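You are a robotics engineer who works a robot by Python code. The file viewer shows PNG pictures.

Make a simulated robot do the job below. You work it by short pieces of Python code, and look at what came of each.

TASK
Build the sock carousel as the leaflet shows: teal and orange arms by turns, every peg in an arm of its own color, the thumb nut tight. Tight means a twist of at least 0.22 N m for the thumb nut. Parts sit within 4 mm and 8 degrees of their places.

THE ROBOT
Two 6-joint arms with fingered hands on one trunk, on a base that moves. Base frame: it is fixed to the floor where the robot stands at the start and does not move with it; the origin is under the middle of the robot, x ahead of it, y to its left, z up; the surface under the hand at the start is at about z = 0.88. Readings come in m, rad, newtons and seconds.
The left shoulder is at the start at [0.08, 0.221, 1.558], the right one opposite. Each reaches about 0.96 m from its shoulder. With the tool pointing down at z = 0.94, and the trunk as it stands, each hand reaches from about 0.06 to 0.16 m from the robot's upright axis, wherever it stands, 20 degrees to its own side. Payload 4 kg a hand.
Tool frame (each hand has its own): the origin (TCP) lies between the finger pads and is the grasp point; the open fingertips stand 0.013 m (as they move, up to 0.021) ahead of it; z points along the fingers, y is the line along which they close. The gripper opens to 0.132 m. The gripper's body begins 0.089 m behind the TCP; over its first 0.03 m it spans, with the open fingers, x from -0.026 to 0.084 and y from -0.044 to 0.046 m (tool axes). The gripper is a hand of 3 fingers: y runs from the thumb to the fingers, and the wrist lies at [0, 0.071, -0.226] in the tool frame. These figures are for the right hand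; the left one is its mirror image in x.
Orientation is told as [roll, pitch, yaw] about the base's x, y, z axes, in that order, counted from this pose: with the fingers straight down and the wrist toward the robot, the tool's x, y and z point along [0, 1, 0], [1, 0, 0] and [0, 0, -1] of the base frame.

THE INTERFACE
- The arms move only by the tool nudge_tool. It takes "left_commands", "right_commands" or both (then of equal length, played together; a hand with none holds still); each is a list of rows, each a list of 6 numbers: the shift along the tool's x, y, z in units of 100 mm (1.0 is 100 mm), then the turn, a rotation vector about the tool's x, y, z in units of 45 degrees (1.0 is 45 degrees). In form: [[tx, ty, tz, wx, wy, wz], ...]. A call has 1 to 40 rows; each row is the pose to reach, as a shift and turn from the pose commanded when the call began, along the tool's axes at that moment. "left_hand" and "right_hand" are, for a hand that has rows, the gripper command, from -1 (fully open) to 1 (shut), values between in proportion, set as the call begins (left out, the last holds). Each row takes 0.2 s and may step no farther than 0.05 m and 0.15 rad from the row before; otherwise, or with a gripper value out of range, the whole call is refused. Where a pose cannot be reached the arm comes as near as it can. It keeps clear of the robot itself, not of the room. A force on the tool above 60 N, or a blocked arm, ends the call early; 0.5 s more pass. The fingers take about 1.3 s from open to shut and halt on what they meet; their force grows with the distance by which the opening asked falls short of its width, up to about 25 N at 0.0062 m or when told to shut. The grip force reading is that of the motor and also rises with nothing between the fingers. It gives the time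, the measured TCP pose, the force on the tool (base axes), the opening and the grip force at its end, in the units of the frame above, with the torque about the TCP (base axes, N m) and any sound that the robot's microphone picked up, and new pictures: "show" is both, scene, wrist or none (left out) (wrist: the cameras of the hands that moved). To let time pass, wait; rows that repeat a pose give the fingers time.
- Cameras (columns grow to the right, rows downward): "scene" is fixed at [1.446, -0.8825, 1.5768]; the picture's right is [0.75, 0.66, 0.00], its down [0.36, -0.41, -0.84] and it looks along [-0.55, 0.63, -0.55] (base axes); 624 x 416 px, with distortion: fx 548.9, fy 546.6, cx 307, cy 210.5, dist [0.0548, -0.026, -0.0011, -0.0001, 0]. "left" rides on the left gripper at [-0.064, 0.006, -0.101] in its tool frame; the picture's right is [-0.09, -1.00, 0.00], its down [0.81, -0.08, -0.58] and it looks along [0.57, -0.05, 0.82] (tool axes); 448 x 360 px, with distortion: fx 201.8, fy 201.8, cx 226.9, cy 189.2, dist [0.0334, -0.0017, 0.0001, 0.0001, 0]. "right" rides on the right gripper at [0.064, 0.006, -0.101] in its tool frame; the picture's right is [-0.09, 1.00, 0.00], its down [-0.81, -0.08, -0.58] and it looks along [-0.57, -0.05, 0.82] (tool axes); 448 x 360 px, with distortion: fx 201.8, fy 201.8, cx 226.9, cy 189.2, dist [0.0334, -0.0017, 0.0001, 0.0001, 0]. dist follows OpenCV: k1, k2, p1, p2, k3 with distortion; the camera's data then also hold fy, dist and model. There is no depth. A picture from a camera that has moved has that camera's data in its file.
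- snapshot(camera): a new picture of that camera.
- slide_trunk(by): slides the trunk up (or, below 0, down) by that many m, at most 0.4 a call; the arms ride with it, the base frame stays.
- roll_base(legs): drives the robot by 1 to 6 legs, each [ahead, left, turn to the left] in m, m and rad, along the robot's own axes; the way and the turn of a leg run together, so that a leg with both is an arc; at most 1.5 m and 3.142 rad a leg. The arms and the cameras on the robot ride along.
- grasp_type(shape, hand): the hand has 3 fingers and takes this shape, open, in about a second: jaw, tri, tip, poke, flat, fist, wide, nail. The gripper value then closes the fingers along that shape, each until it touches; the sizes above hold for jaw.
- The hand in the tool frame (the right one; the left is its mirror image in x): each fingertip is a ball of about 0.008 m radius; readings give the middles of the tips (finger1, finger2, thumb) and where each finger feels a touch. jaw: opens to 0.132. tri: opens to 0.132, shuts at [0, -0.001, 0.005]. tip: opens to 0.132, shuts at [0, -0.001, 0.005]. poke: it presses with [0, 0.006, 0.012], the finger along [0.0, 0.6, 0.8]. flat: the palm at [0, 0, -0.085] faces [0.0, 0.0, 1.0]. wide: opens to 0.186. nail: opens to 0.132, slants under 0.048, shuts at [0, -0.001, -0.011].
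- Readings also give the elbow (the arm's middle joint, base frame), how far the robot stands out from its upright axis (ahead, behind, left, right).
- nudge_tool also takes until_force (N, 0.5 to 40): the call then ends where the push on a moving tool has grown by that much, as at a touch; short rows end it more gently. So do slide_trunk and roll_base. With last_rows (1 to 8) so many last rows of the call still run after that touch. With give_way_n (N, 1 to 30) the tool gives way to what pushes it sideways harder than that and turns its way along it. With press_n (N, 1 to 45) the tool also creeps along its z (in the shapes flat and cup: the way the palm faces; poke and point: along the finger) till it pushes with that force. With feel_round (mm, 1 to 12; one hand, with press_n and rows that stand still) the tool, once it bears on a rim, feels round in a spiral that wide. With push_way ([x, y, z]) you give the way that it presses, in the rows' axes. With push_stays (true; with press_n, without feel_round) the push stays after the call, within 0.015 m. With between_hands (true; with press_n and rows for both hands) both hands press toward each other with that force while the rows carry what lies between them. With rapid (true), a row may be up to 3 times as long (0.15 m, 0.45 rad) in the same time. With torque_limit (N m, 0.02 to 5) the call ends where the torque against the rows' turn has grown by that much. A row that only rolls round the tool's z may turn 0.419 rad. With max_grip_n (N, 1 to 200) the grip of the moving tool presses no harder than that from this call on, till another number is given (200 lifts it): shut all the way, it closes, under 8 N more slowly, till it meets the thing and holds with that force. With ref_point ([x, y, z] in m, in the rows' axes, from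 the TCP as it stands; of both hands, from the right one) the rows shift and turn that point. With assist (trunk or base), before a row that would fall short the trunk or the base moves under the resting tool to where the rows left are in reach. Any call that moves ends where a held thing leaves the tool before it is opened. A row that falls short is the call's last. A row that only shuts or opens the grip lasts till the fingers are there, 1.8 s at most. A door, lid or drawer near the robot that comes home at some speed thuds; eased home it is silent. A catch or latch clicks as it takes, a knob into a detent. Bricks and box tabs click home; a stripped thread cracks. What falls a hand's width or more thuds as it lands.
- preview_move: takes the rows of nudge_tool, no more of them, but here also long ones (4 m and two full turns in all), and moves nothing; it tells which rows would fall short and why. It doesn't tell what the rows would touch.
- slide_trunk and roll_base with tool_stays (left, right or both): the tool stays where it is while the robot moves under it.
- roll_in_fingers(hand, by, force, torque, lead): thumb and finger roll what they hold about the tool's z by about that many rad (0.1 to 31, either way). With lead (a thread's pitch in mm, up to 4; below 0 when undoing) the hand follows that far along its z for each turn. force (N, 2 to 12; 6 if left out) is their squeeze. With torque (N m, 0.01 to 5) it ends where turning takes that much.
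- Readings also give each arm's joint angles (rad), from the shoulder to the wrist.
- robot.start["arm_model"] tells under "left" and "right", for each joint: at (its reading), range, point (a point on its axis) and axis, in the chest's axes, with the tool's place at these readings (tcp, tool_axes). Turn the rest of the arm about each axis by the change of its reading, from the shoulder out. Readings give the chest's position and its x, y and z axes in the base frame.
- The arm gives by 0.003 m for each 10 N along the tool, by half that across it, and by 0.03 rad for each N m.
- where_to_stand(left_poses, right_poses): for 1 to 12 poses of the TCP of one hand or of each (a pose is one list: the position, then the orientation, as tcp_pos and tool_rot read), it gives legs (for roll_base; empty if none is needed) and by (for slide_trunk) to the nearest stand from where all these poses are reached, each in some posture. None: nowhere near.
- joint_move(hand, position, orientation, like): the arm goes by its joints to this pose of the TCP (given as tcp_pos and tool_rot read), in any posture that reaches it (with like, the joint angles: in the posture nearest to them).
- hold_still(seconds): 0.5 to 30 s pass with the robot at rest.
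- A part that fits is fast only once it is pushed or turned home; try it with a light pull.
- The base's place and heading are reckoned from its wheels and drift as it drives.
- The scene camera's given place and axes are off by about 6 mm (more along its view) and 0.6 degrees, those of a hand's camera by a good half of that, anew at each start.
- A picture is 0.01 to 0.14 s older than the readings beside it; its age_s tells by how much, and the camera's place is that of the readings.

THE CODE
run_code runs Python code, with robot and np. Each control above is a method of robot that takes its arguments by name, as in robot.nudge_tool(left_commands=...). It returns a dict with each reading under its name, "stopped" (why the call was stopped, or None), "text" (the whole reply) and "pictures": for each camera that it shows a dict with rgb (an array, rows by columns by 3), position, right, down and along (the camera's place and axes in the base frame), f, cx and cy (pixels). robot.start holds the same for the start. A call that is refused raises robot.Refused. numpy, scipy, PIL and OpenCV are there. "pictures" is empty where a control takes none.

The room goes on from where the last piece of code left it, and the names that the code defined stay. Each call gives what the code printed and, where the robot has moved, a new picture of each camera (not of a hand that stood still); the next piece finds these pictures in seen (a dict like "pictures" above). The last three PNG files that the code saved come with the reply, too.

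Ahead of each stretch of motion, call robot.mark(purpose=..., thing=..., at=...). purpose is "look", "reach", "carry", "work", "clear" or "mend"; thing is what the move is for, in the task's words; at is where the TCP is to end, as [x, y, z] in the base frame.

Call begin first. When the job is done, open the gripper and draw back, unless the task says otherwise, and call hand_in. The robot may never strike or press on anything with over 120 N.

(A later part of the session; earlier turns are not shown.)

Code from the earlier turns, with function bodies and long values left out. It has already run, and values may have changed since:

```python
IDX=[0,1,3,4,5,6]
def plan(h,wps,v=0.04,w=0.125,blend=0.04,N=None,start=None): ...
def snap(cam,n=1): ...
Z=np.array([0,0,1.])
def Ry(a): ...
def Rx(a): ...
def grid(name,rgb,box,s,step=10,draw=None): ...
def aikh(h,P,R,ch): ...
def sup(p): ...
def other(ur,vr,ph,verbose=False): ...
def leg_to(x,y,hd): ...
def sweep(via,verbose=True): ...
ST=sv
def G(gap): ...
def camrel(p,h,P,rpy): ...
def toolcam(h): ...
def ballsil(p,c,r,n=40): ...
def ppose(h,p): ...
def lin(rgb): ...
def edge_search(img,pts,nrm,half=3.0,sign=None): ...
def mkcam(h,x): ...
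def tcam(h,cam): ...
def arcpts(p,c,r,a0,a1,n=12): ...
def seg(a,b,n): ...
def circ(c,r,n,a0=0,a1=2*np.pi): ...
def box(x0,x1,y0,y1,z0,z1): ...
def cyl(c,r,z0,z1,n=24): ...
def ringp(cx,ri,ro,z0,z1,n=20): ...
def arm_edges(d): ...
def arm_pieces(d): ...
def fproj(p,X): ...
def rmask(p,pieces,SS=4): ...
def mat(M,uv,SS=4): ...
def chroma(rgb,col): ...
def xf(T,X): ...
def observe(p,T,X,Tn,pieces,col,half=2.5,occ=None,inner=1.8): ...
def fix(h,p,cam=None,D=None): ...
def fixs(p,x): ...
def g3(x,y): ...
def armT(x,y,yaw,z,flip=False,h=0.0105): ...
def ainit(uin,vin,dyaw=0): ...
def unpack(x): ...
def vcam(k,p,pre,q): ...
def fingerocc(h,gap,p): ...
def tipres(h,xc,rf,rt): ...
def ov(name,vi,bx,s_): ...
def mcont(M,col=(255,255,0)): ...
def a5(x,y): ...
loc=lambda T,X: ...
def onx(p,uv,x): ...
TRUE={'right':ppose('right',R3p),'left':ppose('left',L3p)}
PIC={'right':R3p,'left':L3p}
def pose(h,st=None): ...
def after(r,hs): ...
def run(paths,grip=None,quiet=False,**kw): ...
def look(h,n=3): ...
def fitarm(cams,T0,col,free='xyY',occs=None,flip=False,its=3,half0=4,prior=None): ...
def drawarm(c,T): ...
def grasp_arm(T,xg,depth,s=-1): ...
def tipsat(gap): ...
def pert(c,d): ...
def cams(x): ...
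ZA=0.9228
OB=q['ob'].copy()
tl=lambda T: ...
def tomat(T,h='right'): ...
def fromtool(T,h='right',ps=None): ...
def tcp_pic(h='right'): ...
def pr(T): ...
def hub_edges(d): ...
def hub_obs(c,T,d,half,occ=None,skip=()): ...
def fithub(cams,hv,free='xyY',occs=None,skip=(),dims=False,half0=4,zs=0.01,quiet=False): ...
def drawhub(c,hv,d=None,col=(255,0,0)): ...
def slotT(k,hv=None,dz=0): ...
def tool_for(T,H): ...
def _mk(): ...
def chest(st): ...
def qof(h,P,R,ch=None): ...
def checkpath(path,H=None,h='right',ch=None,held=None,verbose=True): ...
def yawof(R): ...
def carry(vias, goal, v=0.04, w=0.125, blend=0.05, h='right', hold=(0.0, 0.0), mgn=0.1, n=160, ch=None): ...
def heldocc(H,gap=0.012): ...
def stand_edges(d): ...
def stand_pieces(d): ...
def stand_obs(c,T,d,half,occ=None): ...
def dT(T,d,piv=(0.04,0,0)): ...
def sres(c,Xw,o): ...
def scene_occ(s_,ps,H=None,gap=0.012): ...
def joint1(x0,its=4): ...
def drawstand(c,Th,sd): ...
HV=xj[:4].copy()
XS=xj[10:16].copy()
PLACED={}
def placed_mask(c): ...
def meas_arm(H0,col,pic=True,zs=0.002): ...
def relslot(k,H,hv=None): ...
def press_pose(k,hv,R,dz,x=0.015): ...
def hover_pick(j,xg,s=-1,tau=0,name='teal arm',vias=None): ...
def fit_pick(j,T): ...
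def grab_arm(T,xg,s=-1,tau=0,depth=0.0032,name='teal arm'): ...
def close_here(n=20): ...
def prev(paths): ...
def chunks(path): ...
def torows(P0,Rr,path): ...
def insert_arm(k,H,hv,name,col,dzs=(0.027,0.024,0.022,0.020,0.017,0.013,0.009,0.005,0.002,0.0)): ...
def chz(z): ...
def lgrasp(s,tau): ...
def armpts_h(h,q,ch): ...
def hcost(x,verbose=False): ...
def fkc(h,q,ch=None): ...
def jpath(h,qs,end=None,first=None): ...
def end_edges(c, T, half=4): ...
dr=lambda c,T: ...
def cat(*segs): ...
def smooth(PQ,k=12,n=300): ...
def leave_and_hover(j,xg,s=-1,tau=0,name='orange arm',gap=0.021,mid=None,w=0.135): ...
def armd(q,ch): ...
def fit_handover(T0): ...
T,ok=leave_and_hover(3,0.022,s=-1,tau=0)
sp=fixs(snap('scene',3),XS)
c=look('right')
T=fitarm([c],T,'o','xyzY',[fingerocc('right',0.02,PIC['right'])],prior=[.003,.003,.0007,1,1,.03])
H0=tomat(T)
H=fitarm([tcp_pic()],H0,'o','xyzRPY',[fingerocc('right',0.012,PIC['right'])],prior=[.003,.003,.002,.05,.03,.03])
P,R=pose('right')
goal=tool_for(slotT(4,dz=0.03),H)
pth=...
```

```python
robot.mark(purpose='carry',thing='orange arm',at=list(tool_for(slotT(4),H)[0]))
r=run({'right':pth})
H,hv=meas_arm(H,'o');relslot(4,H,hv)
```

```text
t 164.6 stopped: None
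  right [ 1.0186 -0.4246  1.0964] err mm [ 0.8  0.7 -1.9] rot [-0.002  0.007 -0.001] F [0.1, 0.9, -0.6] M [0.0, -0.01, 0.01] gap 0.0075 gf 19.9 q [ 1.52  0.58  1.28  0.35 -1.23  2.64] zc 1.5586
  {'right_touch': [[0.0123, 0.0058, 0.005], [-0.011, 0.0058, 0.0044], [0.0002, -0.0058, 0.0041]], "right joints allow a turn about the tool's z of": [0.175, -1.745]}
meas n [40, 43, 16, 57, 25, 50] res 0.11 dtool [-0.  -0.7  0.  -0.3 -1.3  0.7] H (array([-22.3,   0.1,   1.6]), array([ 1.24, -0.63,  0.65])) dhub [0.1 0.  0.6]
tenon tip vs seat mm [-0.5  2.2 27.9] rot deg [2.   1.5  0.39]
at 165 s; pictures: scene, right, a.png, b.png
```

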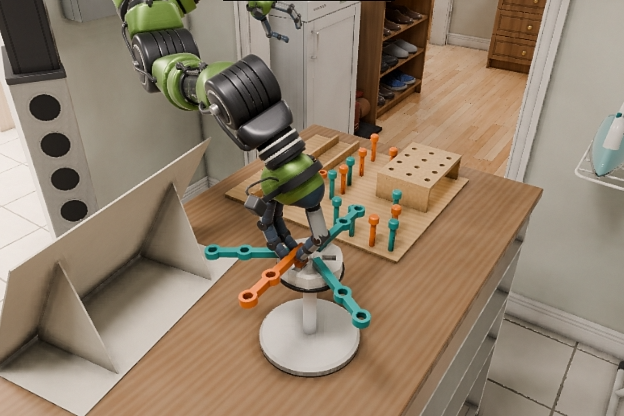

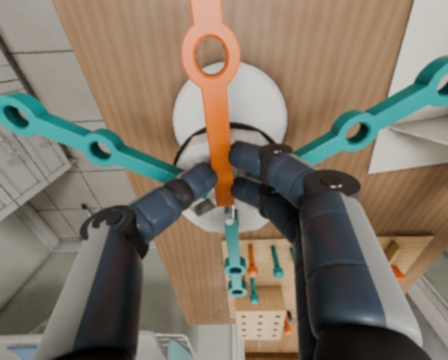

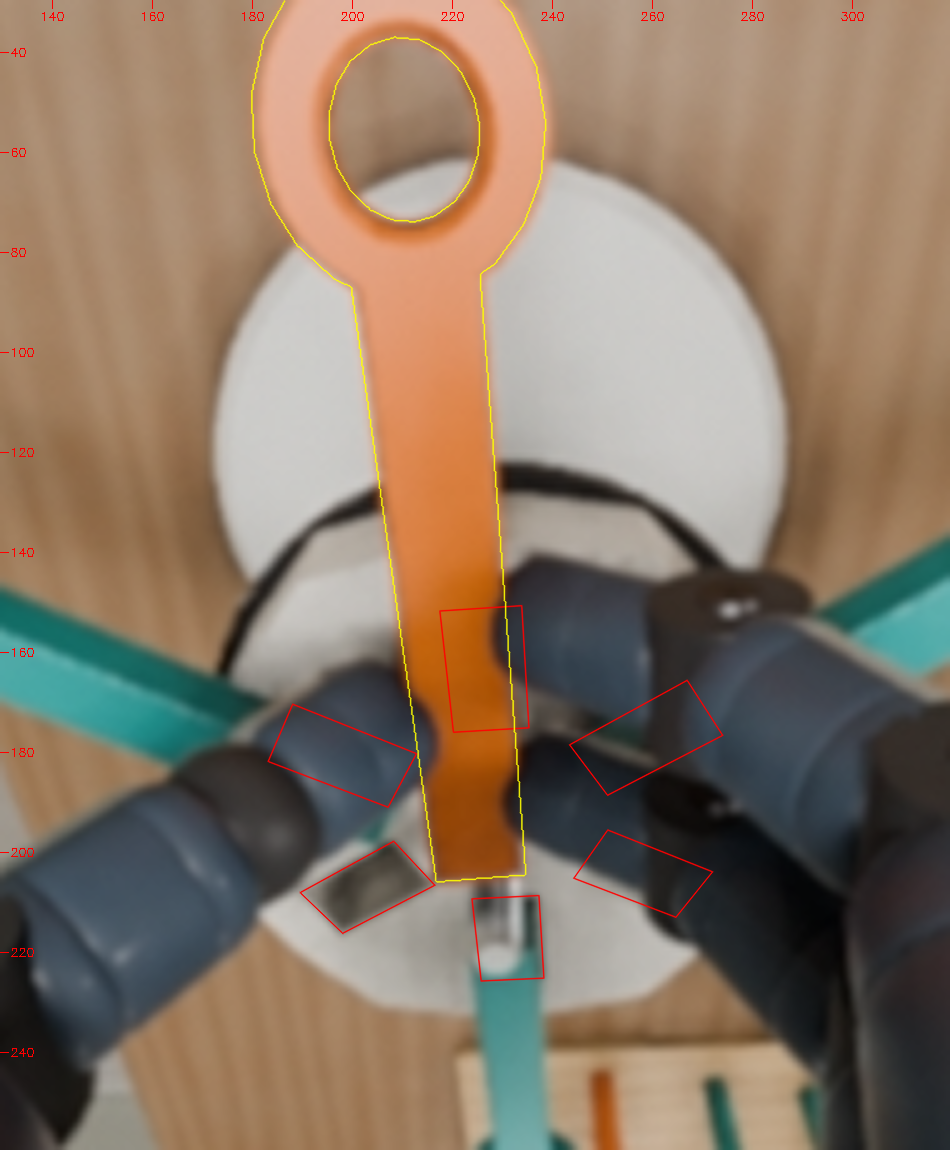

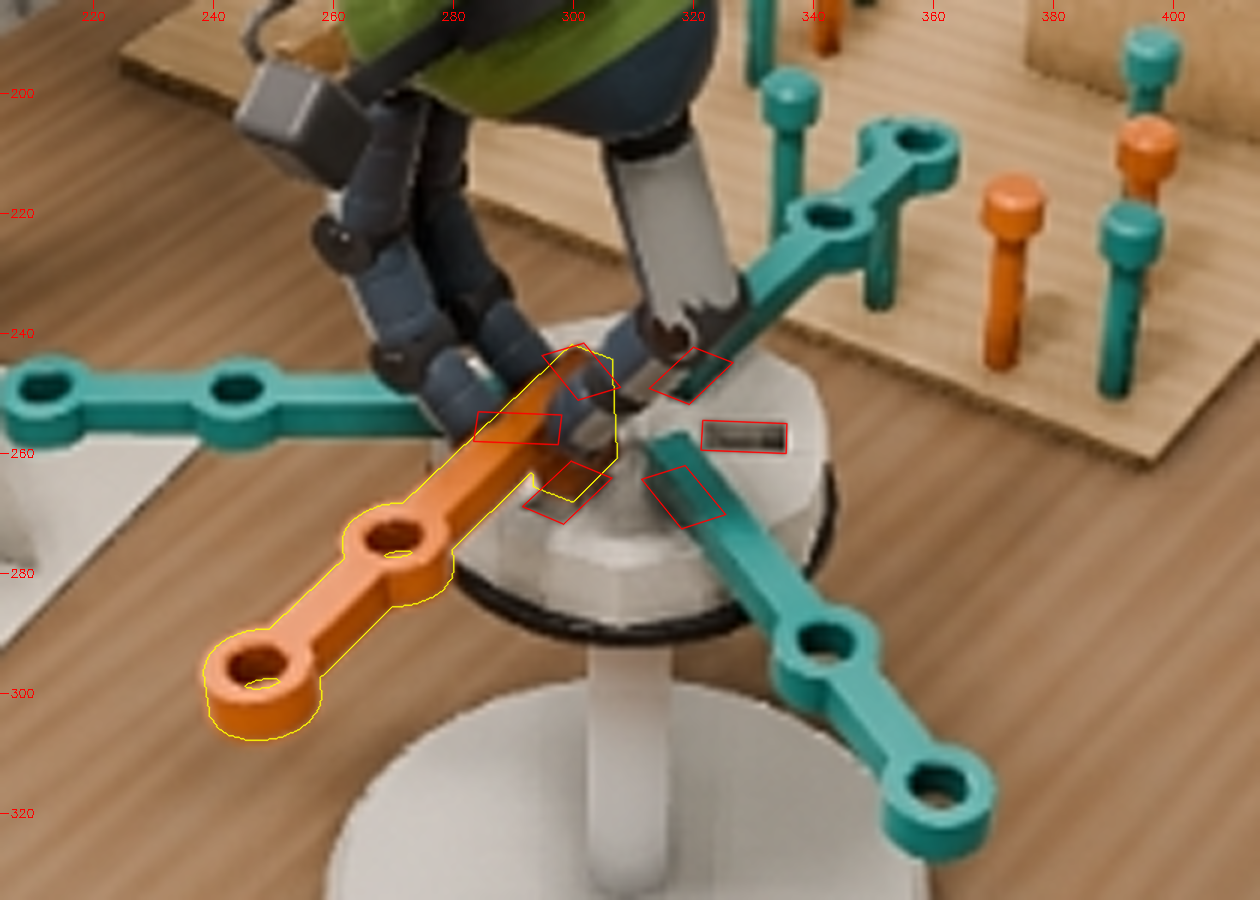

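```python
H2,hv2=insert_arm(4,H,hv,'orange arm','o')
```

```text
t 166.9 stopped: None
  right [ 1.0175 -0.4246  1.0713] err mm [-0.   0.4  2.5] rot [-0.001 -0.007 -0.002] F [-1.2, -1.2, 2.0] M [-0.02, 0.04, 0.03] gap 0.0074 gf 20.4 q [ 1.5   0.57  1.21  0.3  -1.17  2.64] zc 1.5586
  {'right_touch': [[0.0122, 0.0064, 0.0051], [-0.0115, 0.0065, 0.0049], [0.0006, -0.0061, 0.0036]], "right joints allow a turn about the tool's z of": [0.175, -1.396]}
meas n [42, 39, 32, 53, 14, 42] res 0.11 dtool [-0.2  0.2 -0.8  0.  -0.4  0.2] H (array([-22.3,   0.2,   0.8]), array([ 0.14, -1.24, -0.01])) dhub [-0.  -0.  -2.7]
tenon tip vs seat mm [-0.8 -0.3  2.3] rot deg [-0.72  0.51  0.72]
at 167 s; pictures: scene, right, a.png, b.png
```

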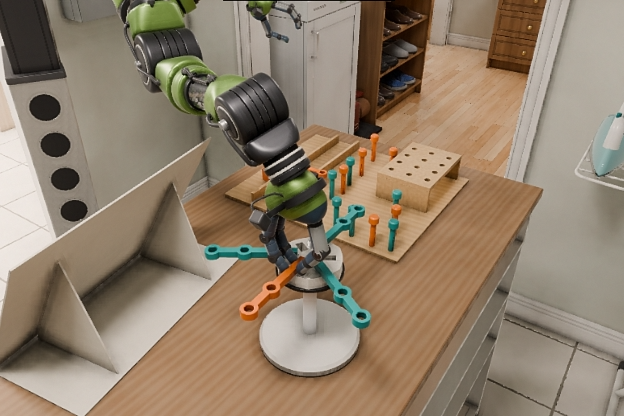

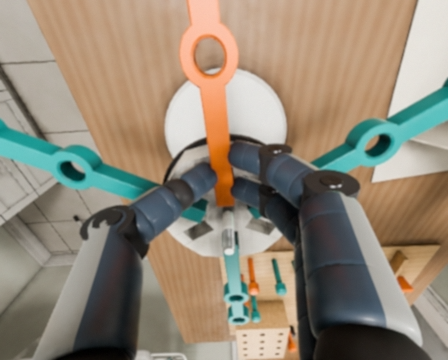

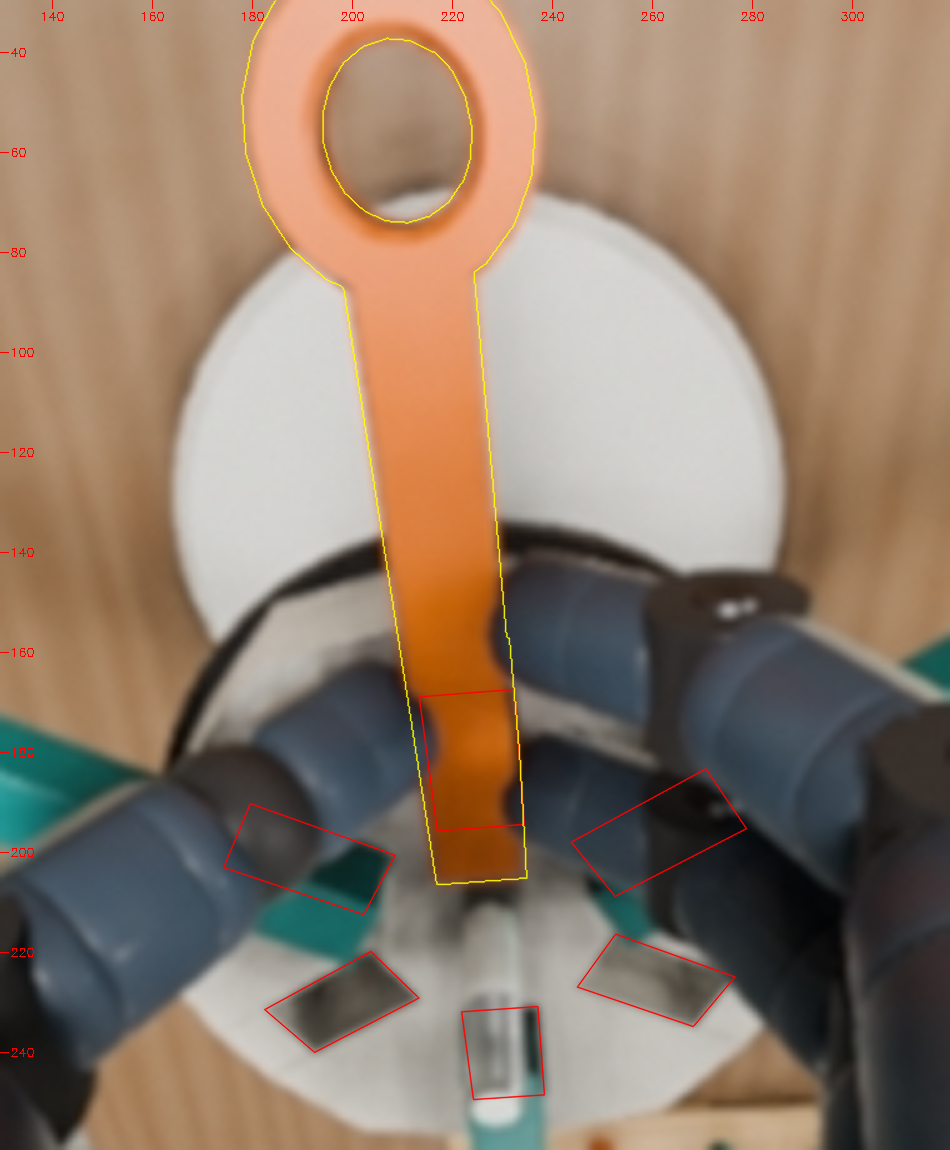

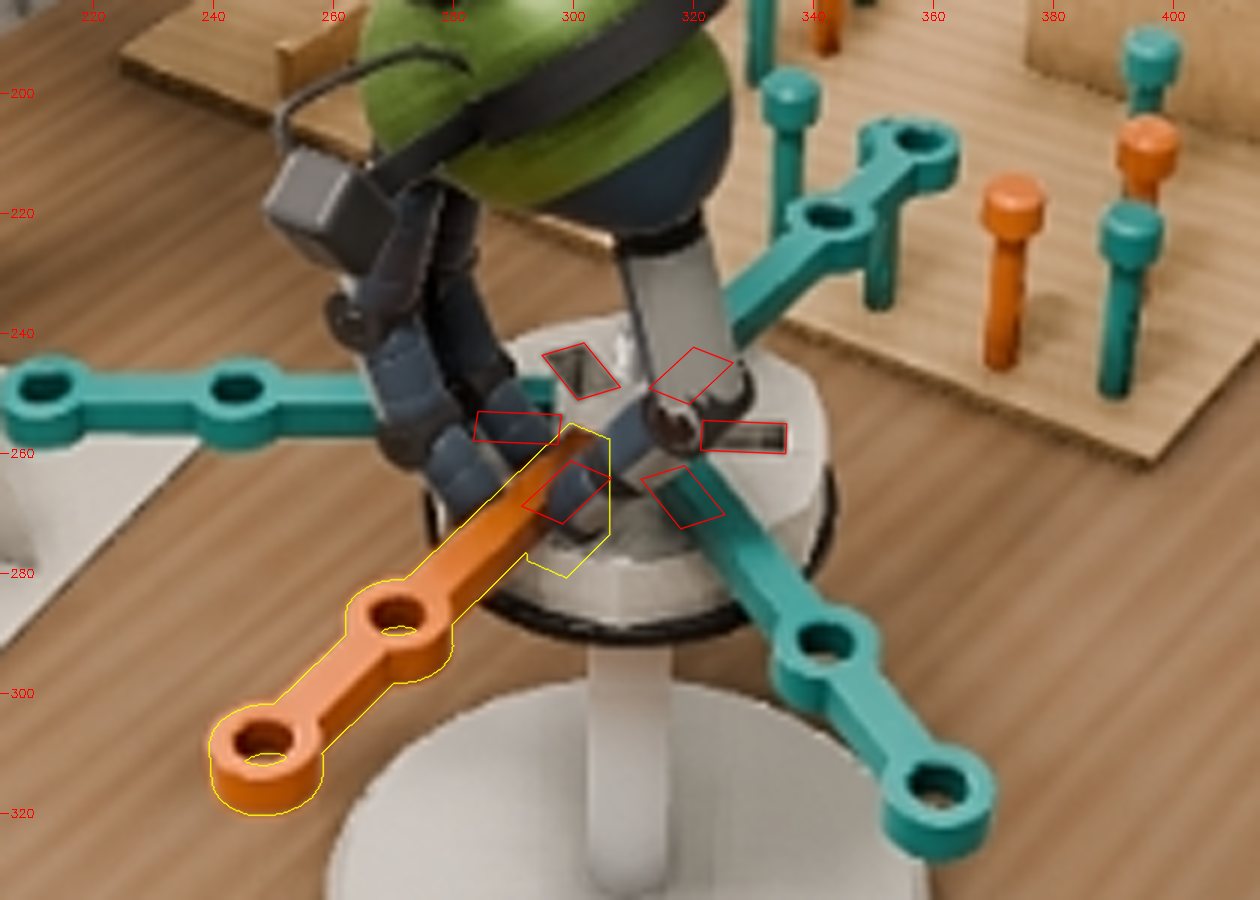

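```python
def release_arm(k,name,col,gap=0.018):
    P,R=pose('right')
    robot.mark(purpose='clear',thing=name,at=list(P+Z*0.05))
    r=run({'right':[(P,R)]*2},grip={'right':G(gap)})
    c=look('right');sp=fixs(snap('scene',3),XS)
    T=fitarm([c,sp],slotT(k),col,'xyzRPY',[fingerocc('right',gap,PIC['right']),scene_occ(sp,pose('right'))],prior=[.002,.002,.003,.05,.05,.03])
    grid('a.png',c['rgb'],(130,30,320,260),4,20,drawhub(c,HV)+drawarm(c,T));grid('b.png',sp['rgb'],(205,185,415,335),5,20,drawarm(sp,T)+drawhub(sp,HV))
    return T
T4=release_arm(4,'orange arm','o')
```

```text
t 168.6 stopped: None
  right [ 1.0167 -0.4235  1.0694] err mm [-0.6  1.  -1.1] rot [-0.001 -0.    -0.003] F [-0.4, 0.1, 1.0] M [0.04, -0.04, 0.01] gap 0.0191 gf 0.1 q [ 1.5   0.57  1.21  0.31 -1.17  2.64] zc 1.5579
  {'left_mean force': [0.14, -0.15, -0.04], 'right_mean force': [-0.29, -0.31, 2.06], 'right_touch': [None, [-0.0162, 0.0149, 0.0143], [-0.005, -0.0186, 0.0136]], "right joints allow a turn about the tool's z of": [0.175, -1.396]}
fitarm {'x': -0.0, 'y': 0.3, 'z': 0.8, 'R': 13.0, 'P': 47.2, 'Y': 2.8} n [63, 48] res 0.33
at 169 s; pictures: scene, right, a.png, b.png
```

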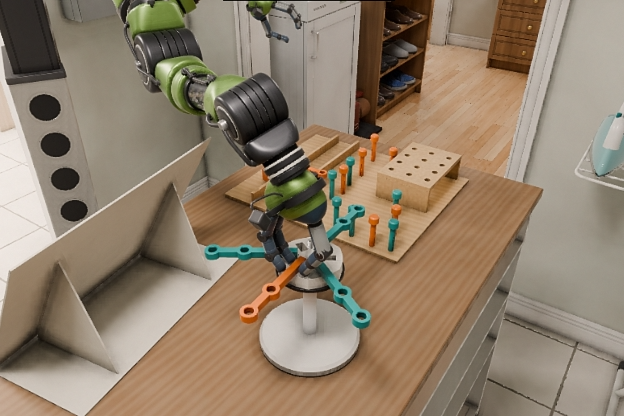

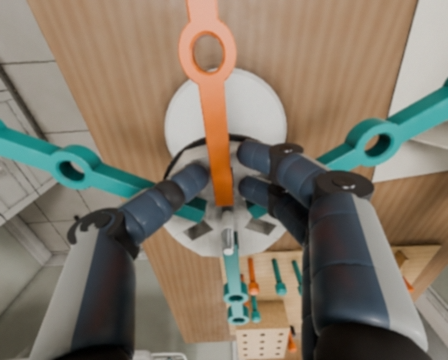

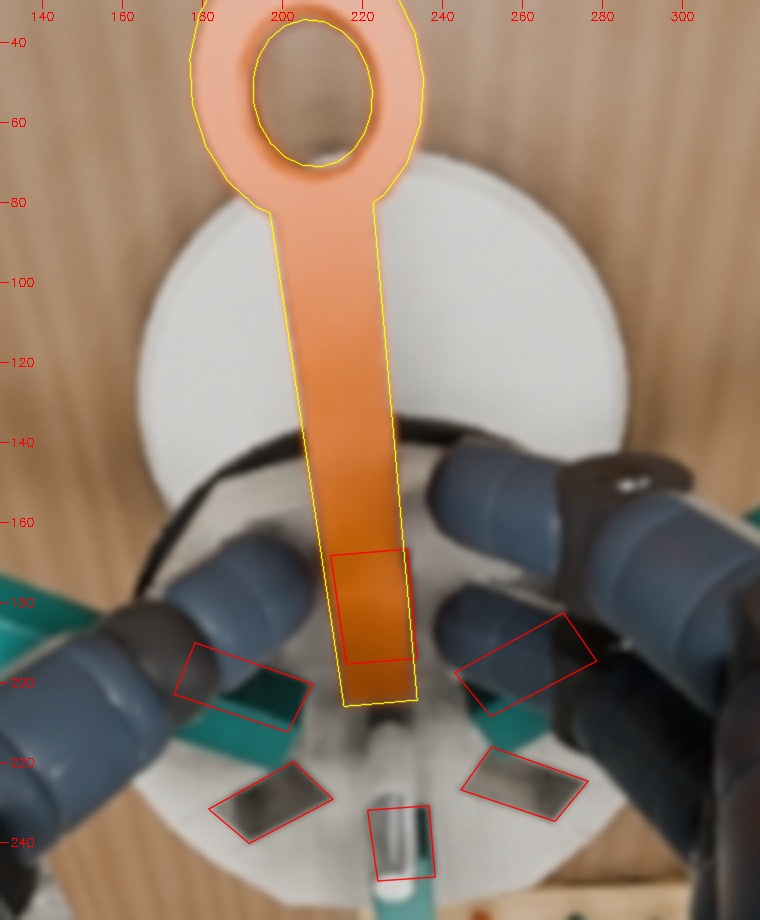

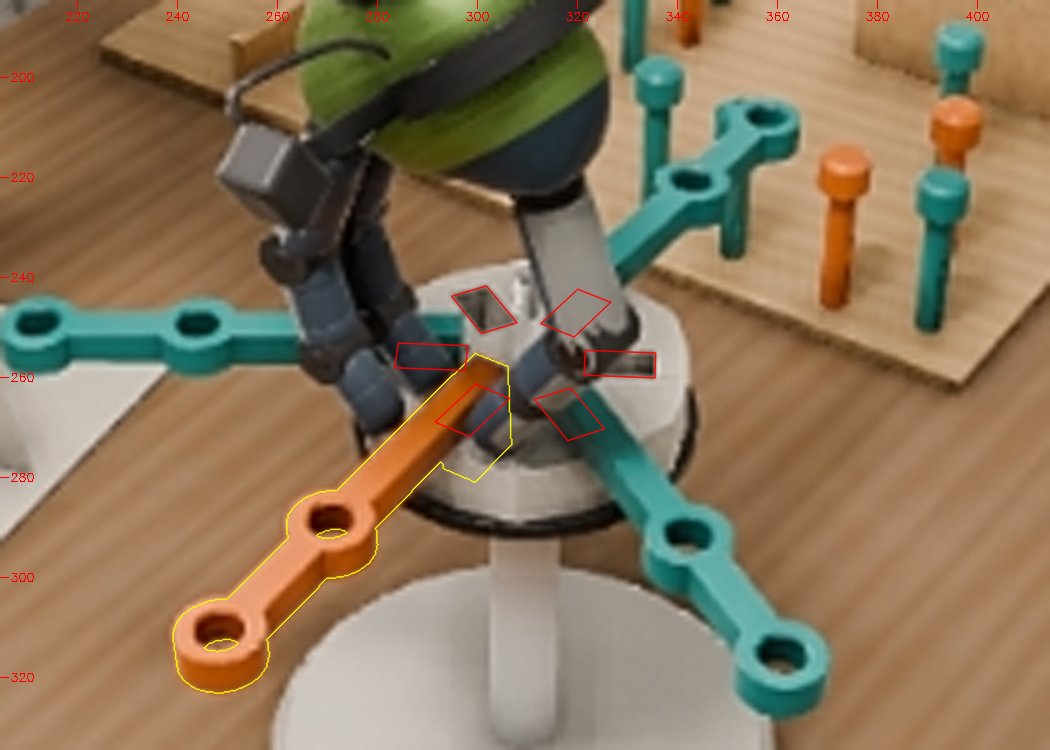

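```python
PLACED[4]='o'
T,ok=leave_and_hover(2,0.022,s=-1,tau=0,gap=0.018,mid=[np.array([0.975,-0.37,1.145]),np.array([0.82,-0.18,1.10])])
print(ok,pr(T),pr(armT(*OB[2],ZA)))
```

```text
turn 89 deg, lean max 0
j2 min -0.29
rows 22 margin 0.32 D 0.634 leaf(hand) 0.095 leaf(arm) 0.135 elbowz 1.18 dq 0.14 q end [ 0.46 -0.29  1.95  0.59 -1.28  2.1 ]
t 173.6 stopped: None
  right [ 0.5922 -0.0027  0.9579] err mm [-5.1 -2.   3.6] rot [0.005 0.005 0.011] F [0.6, 0.0, 0.5] M [-0.01, 0.0, -0.01] gap 0.0176 gf 0.1 q [ 0.47 -0.3   1.97  0.6  -1.29  2.09] zc 1.5583
  {"right joints allow a turn about the tool's z of": [0.698, -1.047]}
fitarm {'x': -0.6, 'y': 1.9, 'z': 0.6, 'Y': -9.7} n [65] res 0.29
True (array([574.6,  -1.3, 923.4]), array([179.69,  10.5 ,   0.  ])) (array([575.5,  -3.5, 922.8]), array([179.64,  11.37,   0.  ]))
at 174 s; pictures: scene, right, a.png
```

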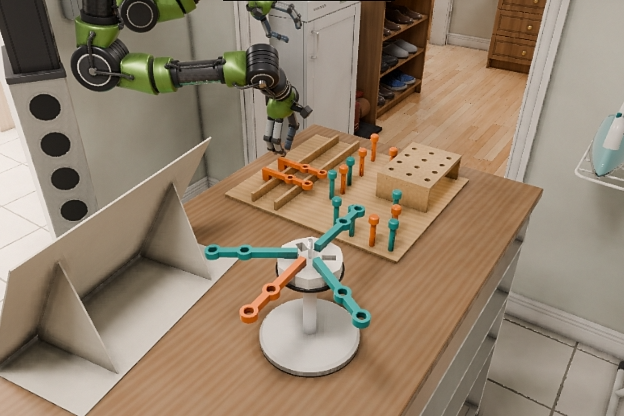

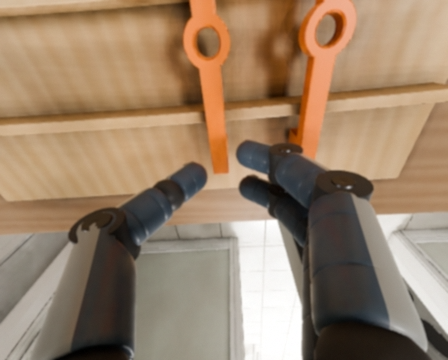

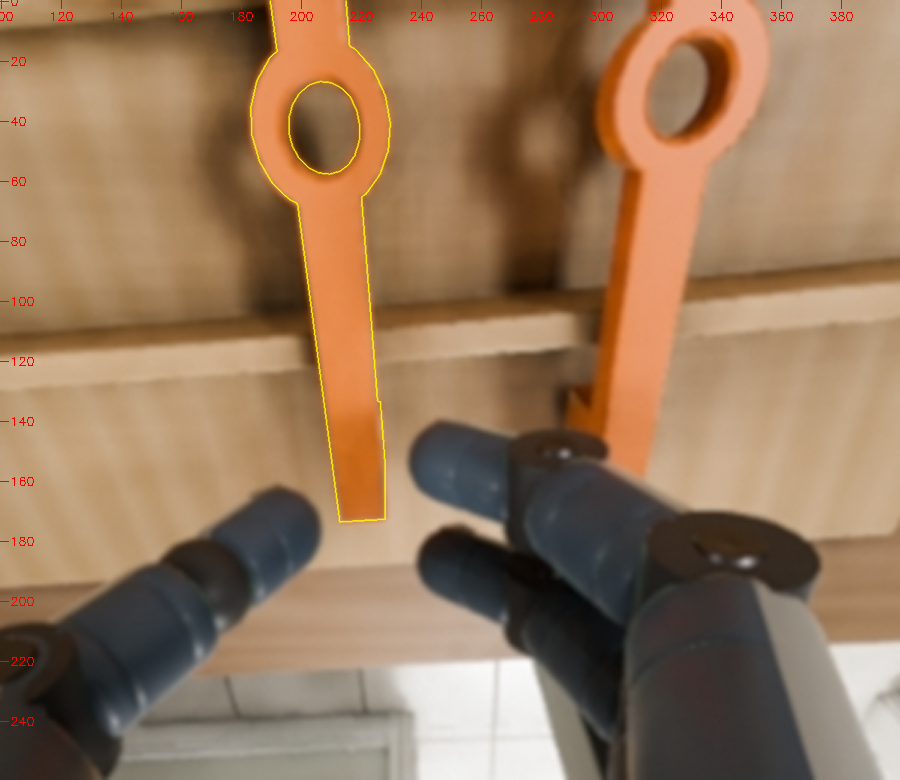

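```python
def grab_arm(T,xg,s=-1,tau=0,depth=0.003,col='o'):
    Pg,Rg=grasp_arm(T,xg,depth,s);Rg=Rg@Ry(tau);Pg=Pg+Rg@[0,0.0007,0]
    r=run({'right':plan('right',[(Pg+Z*0.015,Rg),(Pg,Rg)],v=0.008,blend=0.008)},until_force=4)
    c=look('right');T=fitarm([c],T,col,'xyzY',[fingerocc('right',0.02,PIC['right'])],prior=[.003,.003,.0007,1,1,.03]);H0=tomat(T);print('in tool',pr(H0))
    grid('a.png',c['rgb'],(130,0,330,260),3,20,drawarm(c,T))
    return H0
H0=grab_arm(T,0.021,-1,0,0.003)
```

```text
t 175.4 stopped: None
  right [ 0.5978 -0.0012  0.9262] err mm [ 2.2 -1.7  1.3] rot [-0.004  0.    -0.009] F [-0.7, -1.1, 2.4] M [-0.03, -0.06, -0.03] gap 0.0179 gf 0.0 q [ 0.46 -0.29  1.87  0.6  -1.2   2.07] zc 1.5584
  {'right_touch': [[0.0147, 0.0148, 0.0143], None, None], "right joints allow a turn about the tool's z of": [0.698, -1.222]}
fitarm {'x': 1.1, 'y': -1.4, 'z': 1.0, 'Y': 3.3} n [53] res 0.35
in tool (array([-21.9,  -0.9,   1.8]), array([ 0.24,  0.06, -0.69]))
at 175 s; pictures: scene, right, a.png
```

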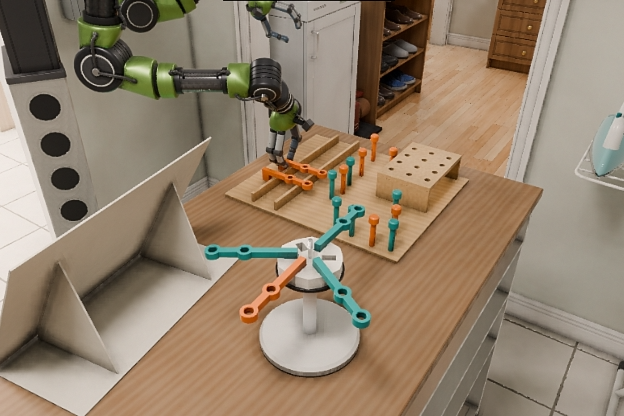

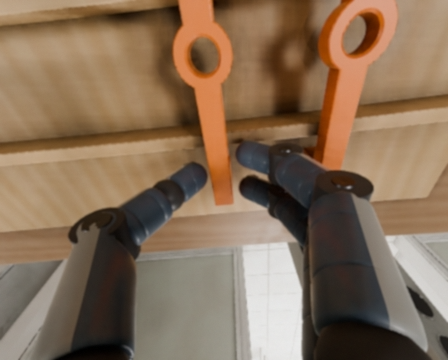

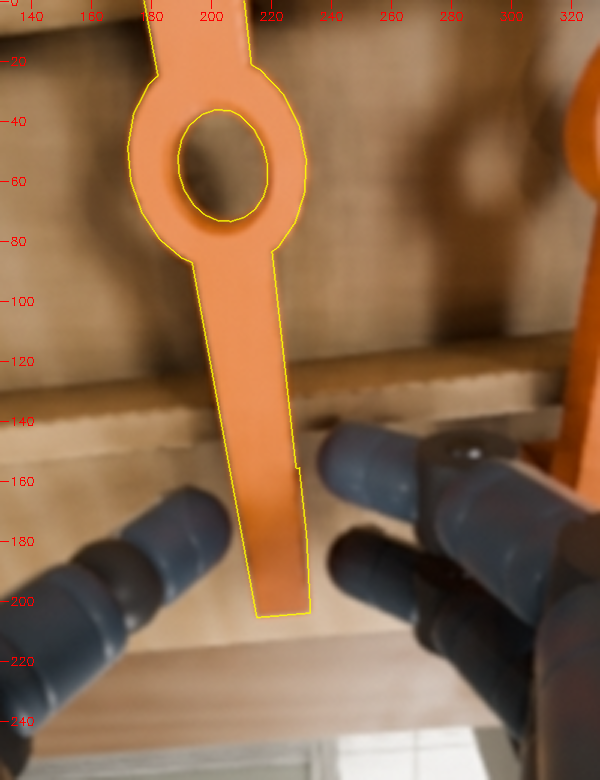

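```python
r=close_here()
look('right');H=fitarm([tcp_pic()],H0,'o','xyzRPY',[fingerocc('right',0.012,PIC['right'])],prior=[.003,.003,.002,.05,.03,.03]);print(pr(H))
P,R=pose('right');goal=tool_for(slotT(2,dz=0.03),H)
pth=carry([P+[0.01,-0.005,0.075],(0.78,-0.13,1.10),(0.94,-0.31,1.145),goal[0]+Z*0.04],goal,hold=(0.07,0.03),w=0.135,mgn=0.05)
print(checkpath(pth,H),prev({'right':pth}),'j2 min',min(qof('right',*p)[0][1] for p in pth).round(2))
for p in pth[::2]:
    Ta=fromtool(H,ps=p);print(p[0].round(3),'tip',xf(Ta,np.array([0.144,0,-0.01])).round(3),'tenon',xf(Ta,np.array([0.01,0,-0.031])).round(3),qof('right',*p)[0][IDX].round(2))
```

```text
t 176.8 stopped: None
  right [ 0.5984 -0.0002  0.9265] err mm [0.6 1.  0.2] rot [-0.002 -0.004  0.001] F [0.8, -1.7, 3.9] M [-0.07, -0.05, -0.03] gap 0.0089 gf 19.8 q [ 0.46 -0.29  1.87  0.59 -1.2   2.07] zc 1.558
  {'left_mean force': [0.1, 0.34, 0.07], 'right_mean force': [0.01, -2.22, 4.58], 'right_touch': [[0.0134, 0.0095, 0.0085], [-0.0124, 0.0081, 0.0056], [-0.0001, -0.0042, 0.0034]], "right joints allow a turn about the tool's z of": [0.698, -1.222]}
fitarm {'x': 3.3, 'y': -1.7, 'z': -4.2, 'R': 16.1, 'P': 263.0, 'Y': 61.9} n [15] res 0.25
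(array([-17.1,   3.2,  -4.4]), array([  1.07, -15.01,  -4.27]))
turn 147 deg, lean max 50
rows 33 margin 0.01 D 0.708 leaf(hand) 0.054 leaf(arm) 0.141 elbowz 1.17 dq 0.23 q end [ 1.31  0.93  0.6  -0.61 -1.95 -1.45]
False True j2 min -0.34
[ 0.601 -0.001  0.942] tip [0.718 0.019 0.9  ] tenon [ 0.585 -0.005  0.914] [ 0.46 -0.29  1.91  0.59 -1.24  2.09]
[ 0.621 -0.015  1.006] tip [0.739 0.013 0.968] tenon [ 0.607 -0.019  0.977] [ 0.56 -0.28  2.09  0.62 -1.44  2.06]
[ 0.659 -0.042  1.031] tip [0.774 0.009 1.015] tenon [ 0.651 -0.046  1.   ] [ 0.74 -0.29  2.15  0.73 -1.56  1.68]
[ 0.688 -0.063  1.047] tip [0.794 0.006 1.058] tenon [ 0.687 -0.066  1.015] [ 0.88 -0.32  2.19  0.78 -1.61  1.34]
[ 0.715 -0.083  1.063] tip [0.804 0.001 1.094] tenon [ 0.721 -0.085  1.031] [ 0.98 -0.34  2.21  0.78 -1.65  1.01]
[ 0.743 -0.103  1.079] tip [ 0.811 -0.004  1.12 ] tenon [ 0.756 -0.107  1.049] [ 1.05 -0.33  2.22  0.72 -1.69  0.71]
[ 0.772 -0.125  1.094] tip [ 0.817 -0.013  1.131] tenon [ 0.79  -0.13   1.068] [ 1.1  -0.29  2.23  0.6  -1.75  0.45]
[ 0.8   -0.152  1.106] tip [ 0.825 -0.03   1.124] tenon [ 0.822 -0.159  1.083] [ 1.14 -0.22  2.22  0.44 -1.82  0.21]
[ 0.827 -0.183  1.113] tip [ 0.834 -0.057  1.106] tenon [ 0.852 -0.19   1.094] [ 1.17 -0.14  2.19  0.25 -1.89 -0.04]
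[ 0.855 -0.214  1.121] tip [ 0.844 -0.093  1.087] tenon [ 0.881 -0.222  1.105] [ 1.18 -0.05  2.15  0.05 -1.94 -0.3 ]
[ 0.884 -0.247  1.129] tip [ 0.857 -0.14   1.069] tenon [ 0.912 -0.255  1.115] [ 1.2   0.05  2.08 -0.16 -1.95 -0.57]
[ 0.917 -0.284  1.138] tip [ 0.874 -0.197  1.057] tenon [ 0.945 -0.29   1.125] [ 1.21  0.15  1.99 -0.36 -1.91 -0.84]
[ 0.95  -0.327  1.142] tip [ 0.89  -0.266  1.049] tenon [ 0.978 -0.333  1.128] [ 1.24  0.27  1.84 -0.53 -1.84 -1.1 ]
[ 0.97  -0.361  1.133] tip [ 0.887 -0.315  1.049] tenon [ 0.995 -0.366  1.113] [ 1.28  0.41  1.63 -0.63 -1.85 -1.31]
[ 0.974 -0.368  1.123] tip [ 0.872 -0.322  1.065] tenon [ 0.993 -0.372  1.097] [ 1.29  0.58  1.35 -0.65 -1.96 -1.44]
[ 0.976 -0.372  1.107] tip [ 0.863 -0.323  1.081] tenon [ 0.988 -0.374  1.078] [ 1.31  0.78  0.94 -0.64 -2.   -1.48]
[ 0.976 -0.372  1.097] tip [ 0.86  -0.323  1.087] tenon [ 0.984 -0.373  1.066] [ 1.31  0.93  0.6  -0.61 -1.95 -1.45]
at 177 s; pictures: scene, right
```

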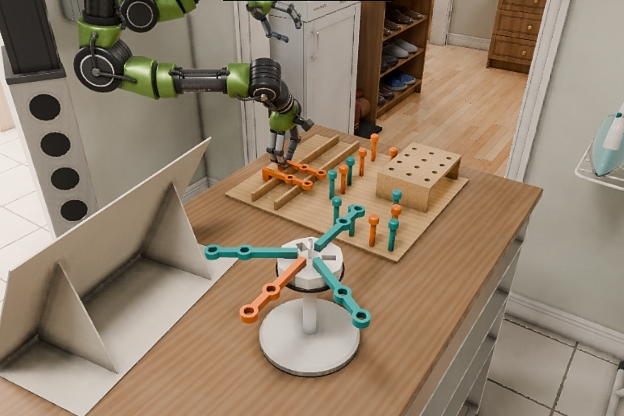

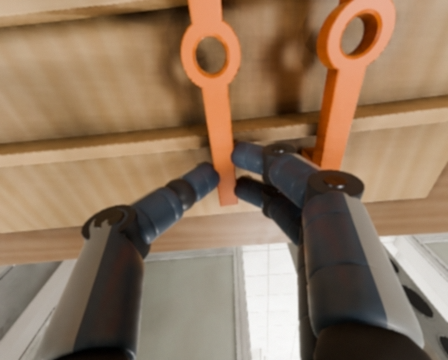

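```python
def fit_held(H0,col):
    look('right');best=None
    Hs=(np.array([H0[0][0],0.0012,H0[0][2]]),H0[1])
    H=fitarm([tcp_pic()],Hs,col,'xyY',[fingerocc('right',0.012,PIC['right'])],prior=[.002,.002,.002,.05,.03,.03],half0=6)
    H=fitarm([tcp_pic()],H,col,'xyzRPY',[fingerocc('right',0.012,PIC['right'])],prior=[.002,.002,.001,.03,.02,.02],half0=3);print(pr(H))
    grid('a.png',tcp_pic()['rgb'],(130,0,330,260),3,20,drawarm(tcp_pic(),H));return H
H=fit_held(H0,'o')
def plan_s2(H,P,R,ch):
    sv=TRUE['right'];TRUE['right']=(P,R)
    goal=tool_for(slotT(2,dz=0.03),H)
    pth=carry([P+[0.008,-0.004,0.05],(0.78,-0.13,1.08),(0.935,-0.315,1.125),goal[0]+Z*0.02],goal,hold=(0.05,0.02),w=0.135,mgn=0.04,ch=ch,blend=0.04)
    TRUE['right']=sv
    print(checkpath(pth,H,ch=ch),'j2 min',min(qof('right',*p,ch)[0][1] for p in pth).round(2))
    for p in pth[::2]+pth[-1:]:
        Ta=fromtool(H,ps=p);print(p[0].round(3),'tip',xf(Ta,np.array([0.144,0,-0.01])).round(3),'tenon',xf(Ta,np.array([0.01,0,-0.031])).round(3),qof('right',*p,ch)[0][IDX].round(2))
    return pth
P,R=pose('right');pth=plan_s2(H,P+Z*0.028,R,chz(1.586))
```

```text
fitarm {'x': -0.1, 'y': -1.3, 'Y': -2.5} n [30] res 0.39
fitarm {'x': -0.0, 'y': -0.1, 'z': 1.0, 'R': 5.0, 'P': -10.0, 'Y': 2.6} n [32] res 0.19
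(array([-22.1,   2.7,   1.2]), array([ 0.53,  0.63, -0.7 ]))
turn 151 deg, lean max 41
rows 30 margin 0.05 D 0.654 leaf(hand) 0.051 leaf(arm) 0.157 elbowz 1.20 dq 0.19 q end [ 1.27  0.64  1.08 -0.69 -1.87 -1.43]
True j2 min -0.29
[ 0.601 -0.001  0.97 ] tip [0.722 0.011 0.96 ] tenon [ 0.59  -0.005  0.938] [ 0.47 -0.29  1.91  0.59 -1.24  2.09]
[ 0.633 -0.024  1.016] tip [0.753 0.002 1.011] tenon [ 0.623 -0.028  0.983] [ 0.62 -0.26  2.02  0.66 -1.47  1.93]
[ 0.671 -0.051  1.033] tip [ 0.783 -0.002  1.047] tenon [ 0.667 -0.054  0.999] [ 0.79 -0.26  2.05  0.74 -1.6   1.57]
[ 0.701 -0.073  1.046] tip [ 0.797 -0.006  1.082] tenon [ 0.704 -0.075  1.011] [ 0.9  -0.27  2.07  0.75 -1.67  1.24]
[ 0.729 -0.093  1.058] tip [ 0.804 -0.011  1.108] tenon [ 0.739 -0.096  1.025] [ 0.97 -0.27  2.1   0.69 -1.71  0.94]
[ 0.759 -0.115  1.071] tip [ 0.811 -0.016  1.121] tenon [ 0.774 -0.119  1.041] [ 1.01 -0.24  2.11  0.56 -1.78  0.69]
[ 0.788 -0.139  1.082] tip [ 0.817 -0.026  1.119] tenon [ 0.807 -0.145  1.055] [ 1.03 -0.18  2.1   0.39 -1.85  0.46]
[ 0.813 -0.169  1.089] tip [ 0.822 -0.048  1.104] tenon [ 0.835 -0.177  1.065] [ 1.04 -0.13  2.08  0.19 -1.92  0.23]
[ 0.838 -0.199  1.097] tip [ 0.828 -0.078  1.086] tenon [ 0.863 -0.208  1.075] [ 1.05 -0.06  2.05 -0.03 -1.95 -0.03]
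[ 0.864 -0.231  1.104] tip [ 0.836 -0.117  1.069] tenon [ 0.891 -0.24   1.085] [ 1.07 -0.01  2.   -0.24 -1.94 -0.29]
[ 0.892 -0.264  1.113] tip [ 0.846 -0.166  1.057] tenon [ 0.92  -0.273  1.094] [ 1.1   0.06  1.93 -0.44 -1.88 -0.56]
[ 0.923 -0.3    1.121] tip [ 0.857 -0.223  1.053] tenon [ 0.95  -0.308  1.103] [ 1.14  0.15  1.83 -0.6  -1.82 -0.84]
[ 0.952 -0.34   1.122] tip [ 0.865 -0.284  1.057] tenon [ 0.977 -0.346  1.1  ] [ 1.2   0.28  1.67 -0.69 -1.76 -1.12]
[ 0.966 -0.361  1.119] tip [ 0.862 -0.313  1.078] tenon [ 0.986 -0.366  1.091] [ 1.25  0.45  1.44 -0.7  -1.83 -1.34]
[ 0.972 -0.371  1.104] tip [ 0.861 -0.323  1.088] tenon [ 0.986 -0.373  1.073] [ 1.27  0.61  1.15 -0.69 -1.87 -1.42]
[ 0.972 -0.371  1.098] tip [ 0.86  -0.323  1.087] tenon [ 0.984 -0.373  1.066] [ 1.27  0.64  1.08 -0.69 -1.87 -1.43]
at 177 s; pictures: a.png
```

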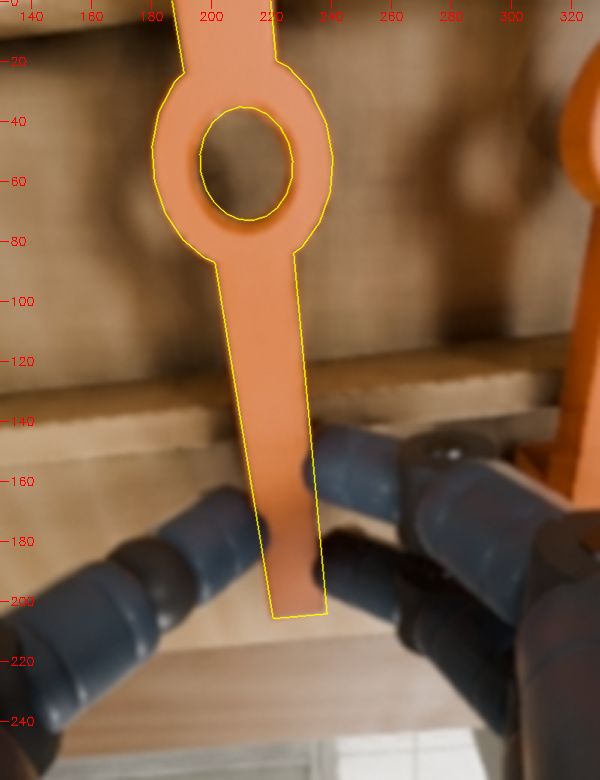

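```python
robot.mark(purpose='carry',thing='orange arm',at=list(tool_for(slotT(2),H)[0]))
r=after(robot.slide_trunk(by=0.028),['right','left']);print(r['stopped'],r['chest position'],r['right_finger_gap'],r['right_touch'])
H=fit_held(H,'o')
P,R=pose('right');pth=plan_s2(H,P,R,chest(ST));ok=prev({'right':pth});print(ok)
```

```text
None [0.1667, -0.2374, 1.5874] 0.0083 [[0.0108, 0.0083, 0.0051], [-0.0117, 0.0079, 0.0052], [0.0009, -0.0042, 0.0037]]
fitarm {'x': -0.1, 'y': -1.0, 'Y': 0.2} n [52] res 0.44
fitarm {'x': 0.0, 'y': -0.0, 'z': -1.0, 'R': 88.8, 'P': 11.2, 'Y': -4.9} n [44] res 0.22
(array([-22.1,   2. ,   1.8]), array([ 5.62, -0.05, -0.46]))
turn 151 deg, lean max 38
rows 29 margin 0.05 D 0.649 leaf(hand) 0.052 leaf(arm) 0.155 elbowz 1.19 dq 0.19 q end [ 1.31  0.63  1.11 -0.6  -1.87 -1.45]
True j2 min -0.28
[ 0.601 -0.001  0.966] tip [0.722 0.012 0.954] tenon [ 0.588 -0.002  0.933] [ 0.47 -0.28  1.89  0.6  -1.24  2.08]
[ 0.633 -0.024  1.013] tip [0.752 0.003 1.005] tenon [ 0.622 -0.025  0.98 ] [ 0.62 -0.25  2.    0.66 -1.47  1.93]
[ 0.672 -0.052  1.031] tip [ 0.783 -0.001  1.042] tenon [ 0.666 -0.053  0.997] [ 0.78 -0.25  2.03  0.73 -1.62  1.57]
[ 0.702 -0.074  1.045] tip [ 0.798 -0.004  1.077] tenon [ 0.703 -0.074  1.01 ] [ 0.88 -0.26  2.07  0.72 -1.68  1.25]
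[ 0.731 -0.095  1.058] tip [ 0.806 -0.009  1.103] tenon [ 0.739 -0.096  1.024] [ 0.95 -0.26  2.1   0.65 -1.73  0.95]
[ 0.762 -0.117  1.072] tip [ 0.813 -0.014  1.115] tenon [ 0.775 -0.121  1.04 ] [ 0.99 -0.22  2.11  0.52 -1.8   0.7 ]
[ 0.79  -0.142  1.083] tip [ 0.819 -0.027  1.112] tenon [ 0.808 -0.149  1.053] [ 1.01 -0.17  2.1   0.35 -1.88  0.46]
[ 0.816 -0.173  1.09 ] tip [ 0.823 -0.051  1.098] tenon [ 0.836 -0.181  1.063] [ 1.03 -0.11  2.07  0.15 -1.94  0.2 ]
[ 0.842 -0.204  1.098] tip [ 0.828 -0.083  1.082] tenon [ 0.865 -0.214  1.073] [ 1.06 -0.05  2.04 -0.06 -1.96 -0.08]
[ 0.869 -0.236  1.106] tip [ 0.835 -0.125  1.067] tenon [ 0.894 -0.246  1.084] [ 1.09  0.01  1.99 -0.26 -1.93 -0.37]
[ 0.898 -0.271  1.114] tip [ 0.844 -0.178  1.057] tenon [ 0.925 -0.28   1.094] [ 1.13  0.08  1.92 -0.43 -1.86 -0.66]
[ 0.93  -0.31   1.123] tip [ 0.855 -0.238  1.058] tenon [ 0.956 -0.317  1.102] [ 1.19  0.19  1.81 -0.55 -1.8  -0.97]
[ 0.958 -0.349  1.121] tip [ 0.862 -0.296  1.066] tenon [ 0.981 -0.354  1.095] [ 1.26  0.34  1.61 -0.6  -1.78 -1.26]
[ 0.97  -0.367  1.114] tip [ 0.861 -0.32   1.087] tenon [ 0.986 -0.371  1.084] [ 1.3   0.53  1.32 -0.61 -1.86 -1.43]
[ 0.972 -0.371  1.099] tip [ 0.86  -0.323  1.087] tenon [ 0.984 -0.373  1.066] [ 1.31  0.63  1.11 -0.6  -1.87 -1.45]
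[ 0.972 -0.371  1.099] tip [ 0.86  -0.323  1.087] tenon [ 0.984 -0.373  1.066] [ 1.31  0.63  1.11 -0.6  -1.87 -1.45]
True
at 178 s; pictures: scene, right, left, a.png
```

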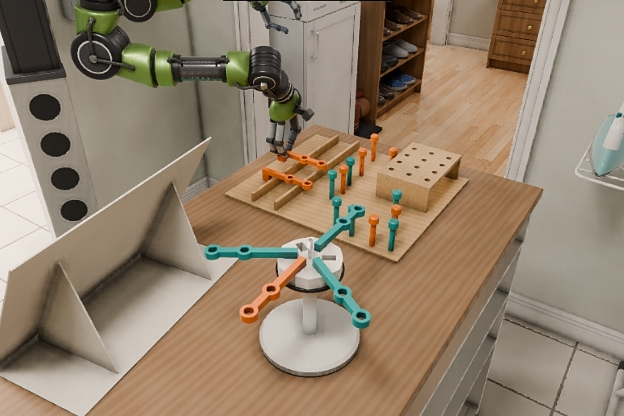

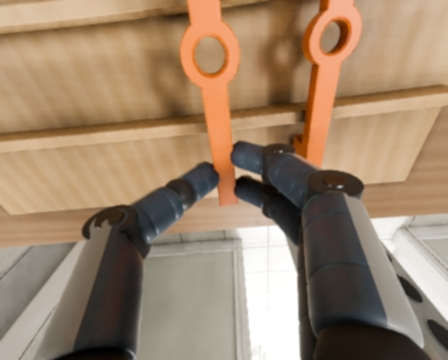

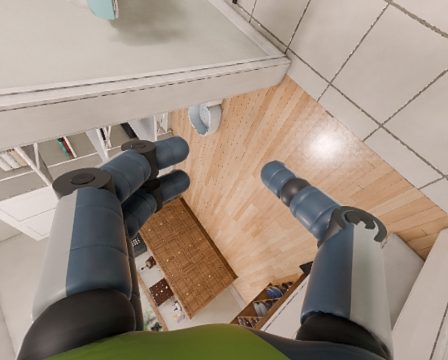

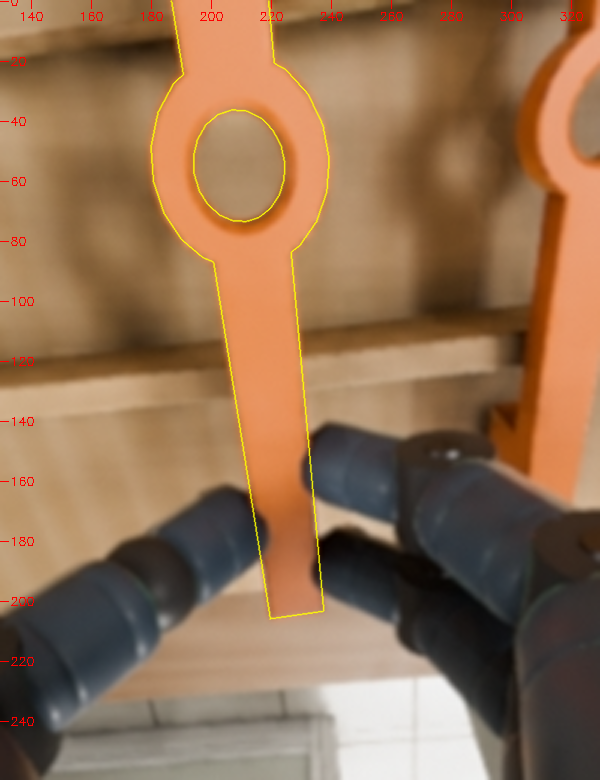

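```python
H=(H[0],H[1]@Rx(np.radians(-4.1)));print(pr(H))
import io,contextlib
with contextlib.redirect_stdout(io.StringIO()):pth=plan_s2(H,*pose('right'),chest(ST))
if checkpath(pth,H) and prev({'right':pth}):
    r=run({'right':pth})
    H,hv=meas_arm(H,'o');relslot(2,H,hv)
```

```text
(array([-22.1,   2. ,   1.8]), array([ 1.52, -0.03, -0.46]))
rows 30 margin 0.07 D 0.654 leaf(hand) 0.052 leaf(arm) 0.157 elbowz 1.19 dq 0.19 q end [ 1.28  0.65  1.08 -0.67 -1.87 -1.44]
t 184.4 stopped: None
  right [ 0.9731 -0.3696  1.0988] err mm [0.6 0.8 0.1] rot [ 0.002 -0.003  0.001] F [0.0, -0.7, -0.4] M [0.01, 0.03, 0.03] gap 0.0085 gf 20.0 q [ 1.28  0.64  1.11 -0.67 -1.88 -1.45] zc 1.5864
  {'right_touch': [[0.011, 0.0071, 0.0041], [-0.0117, 0.0065, 0.0036], [-0.0001, -0.0045, 0.0044]], "right joints allow a turn about the tool's z of": [0.175, -1.571]}
meas n [43, 21, 0, 56, 27, 54] res 0.12 dtool [ 0.7 -1.   1.6 -2.4  0.1 -0.3] H (array([-22. ,   1.8,   1.5]), array([ 2.48, -0.01, -0.81])) dhub [-0.1  0.  -0. ]
tenon tip vs seat mm [-1.2  0.4 32. ] rot deg [0.92 0.13 0.41]
at 184 s; pictures: scene, right, a.png, b.png
```

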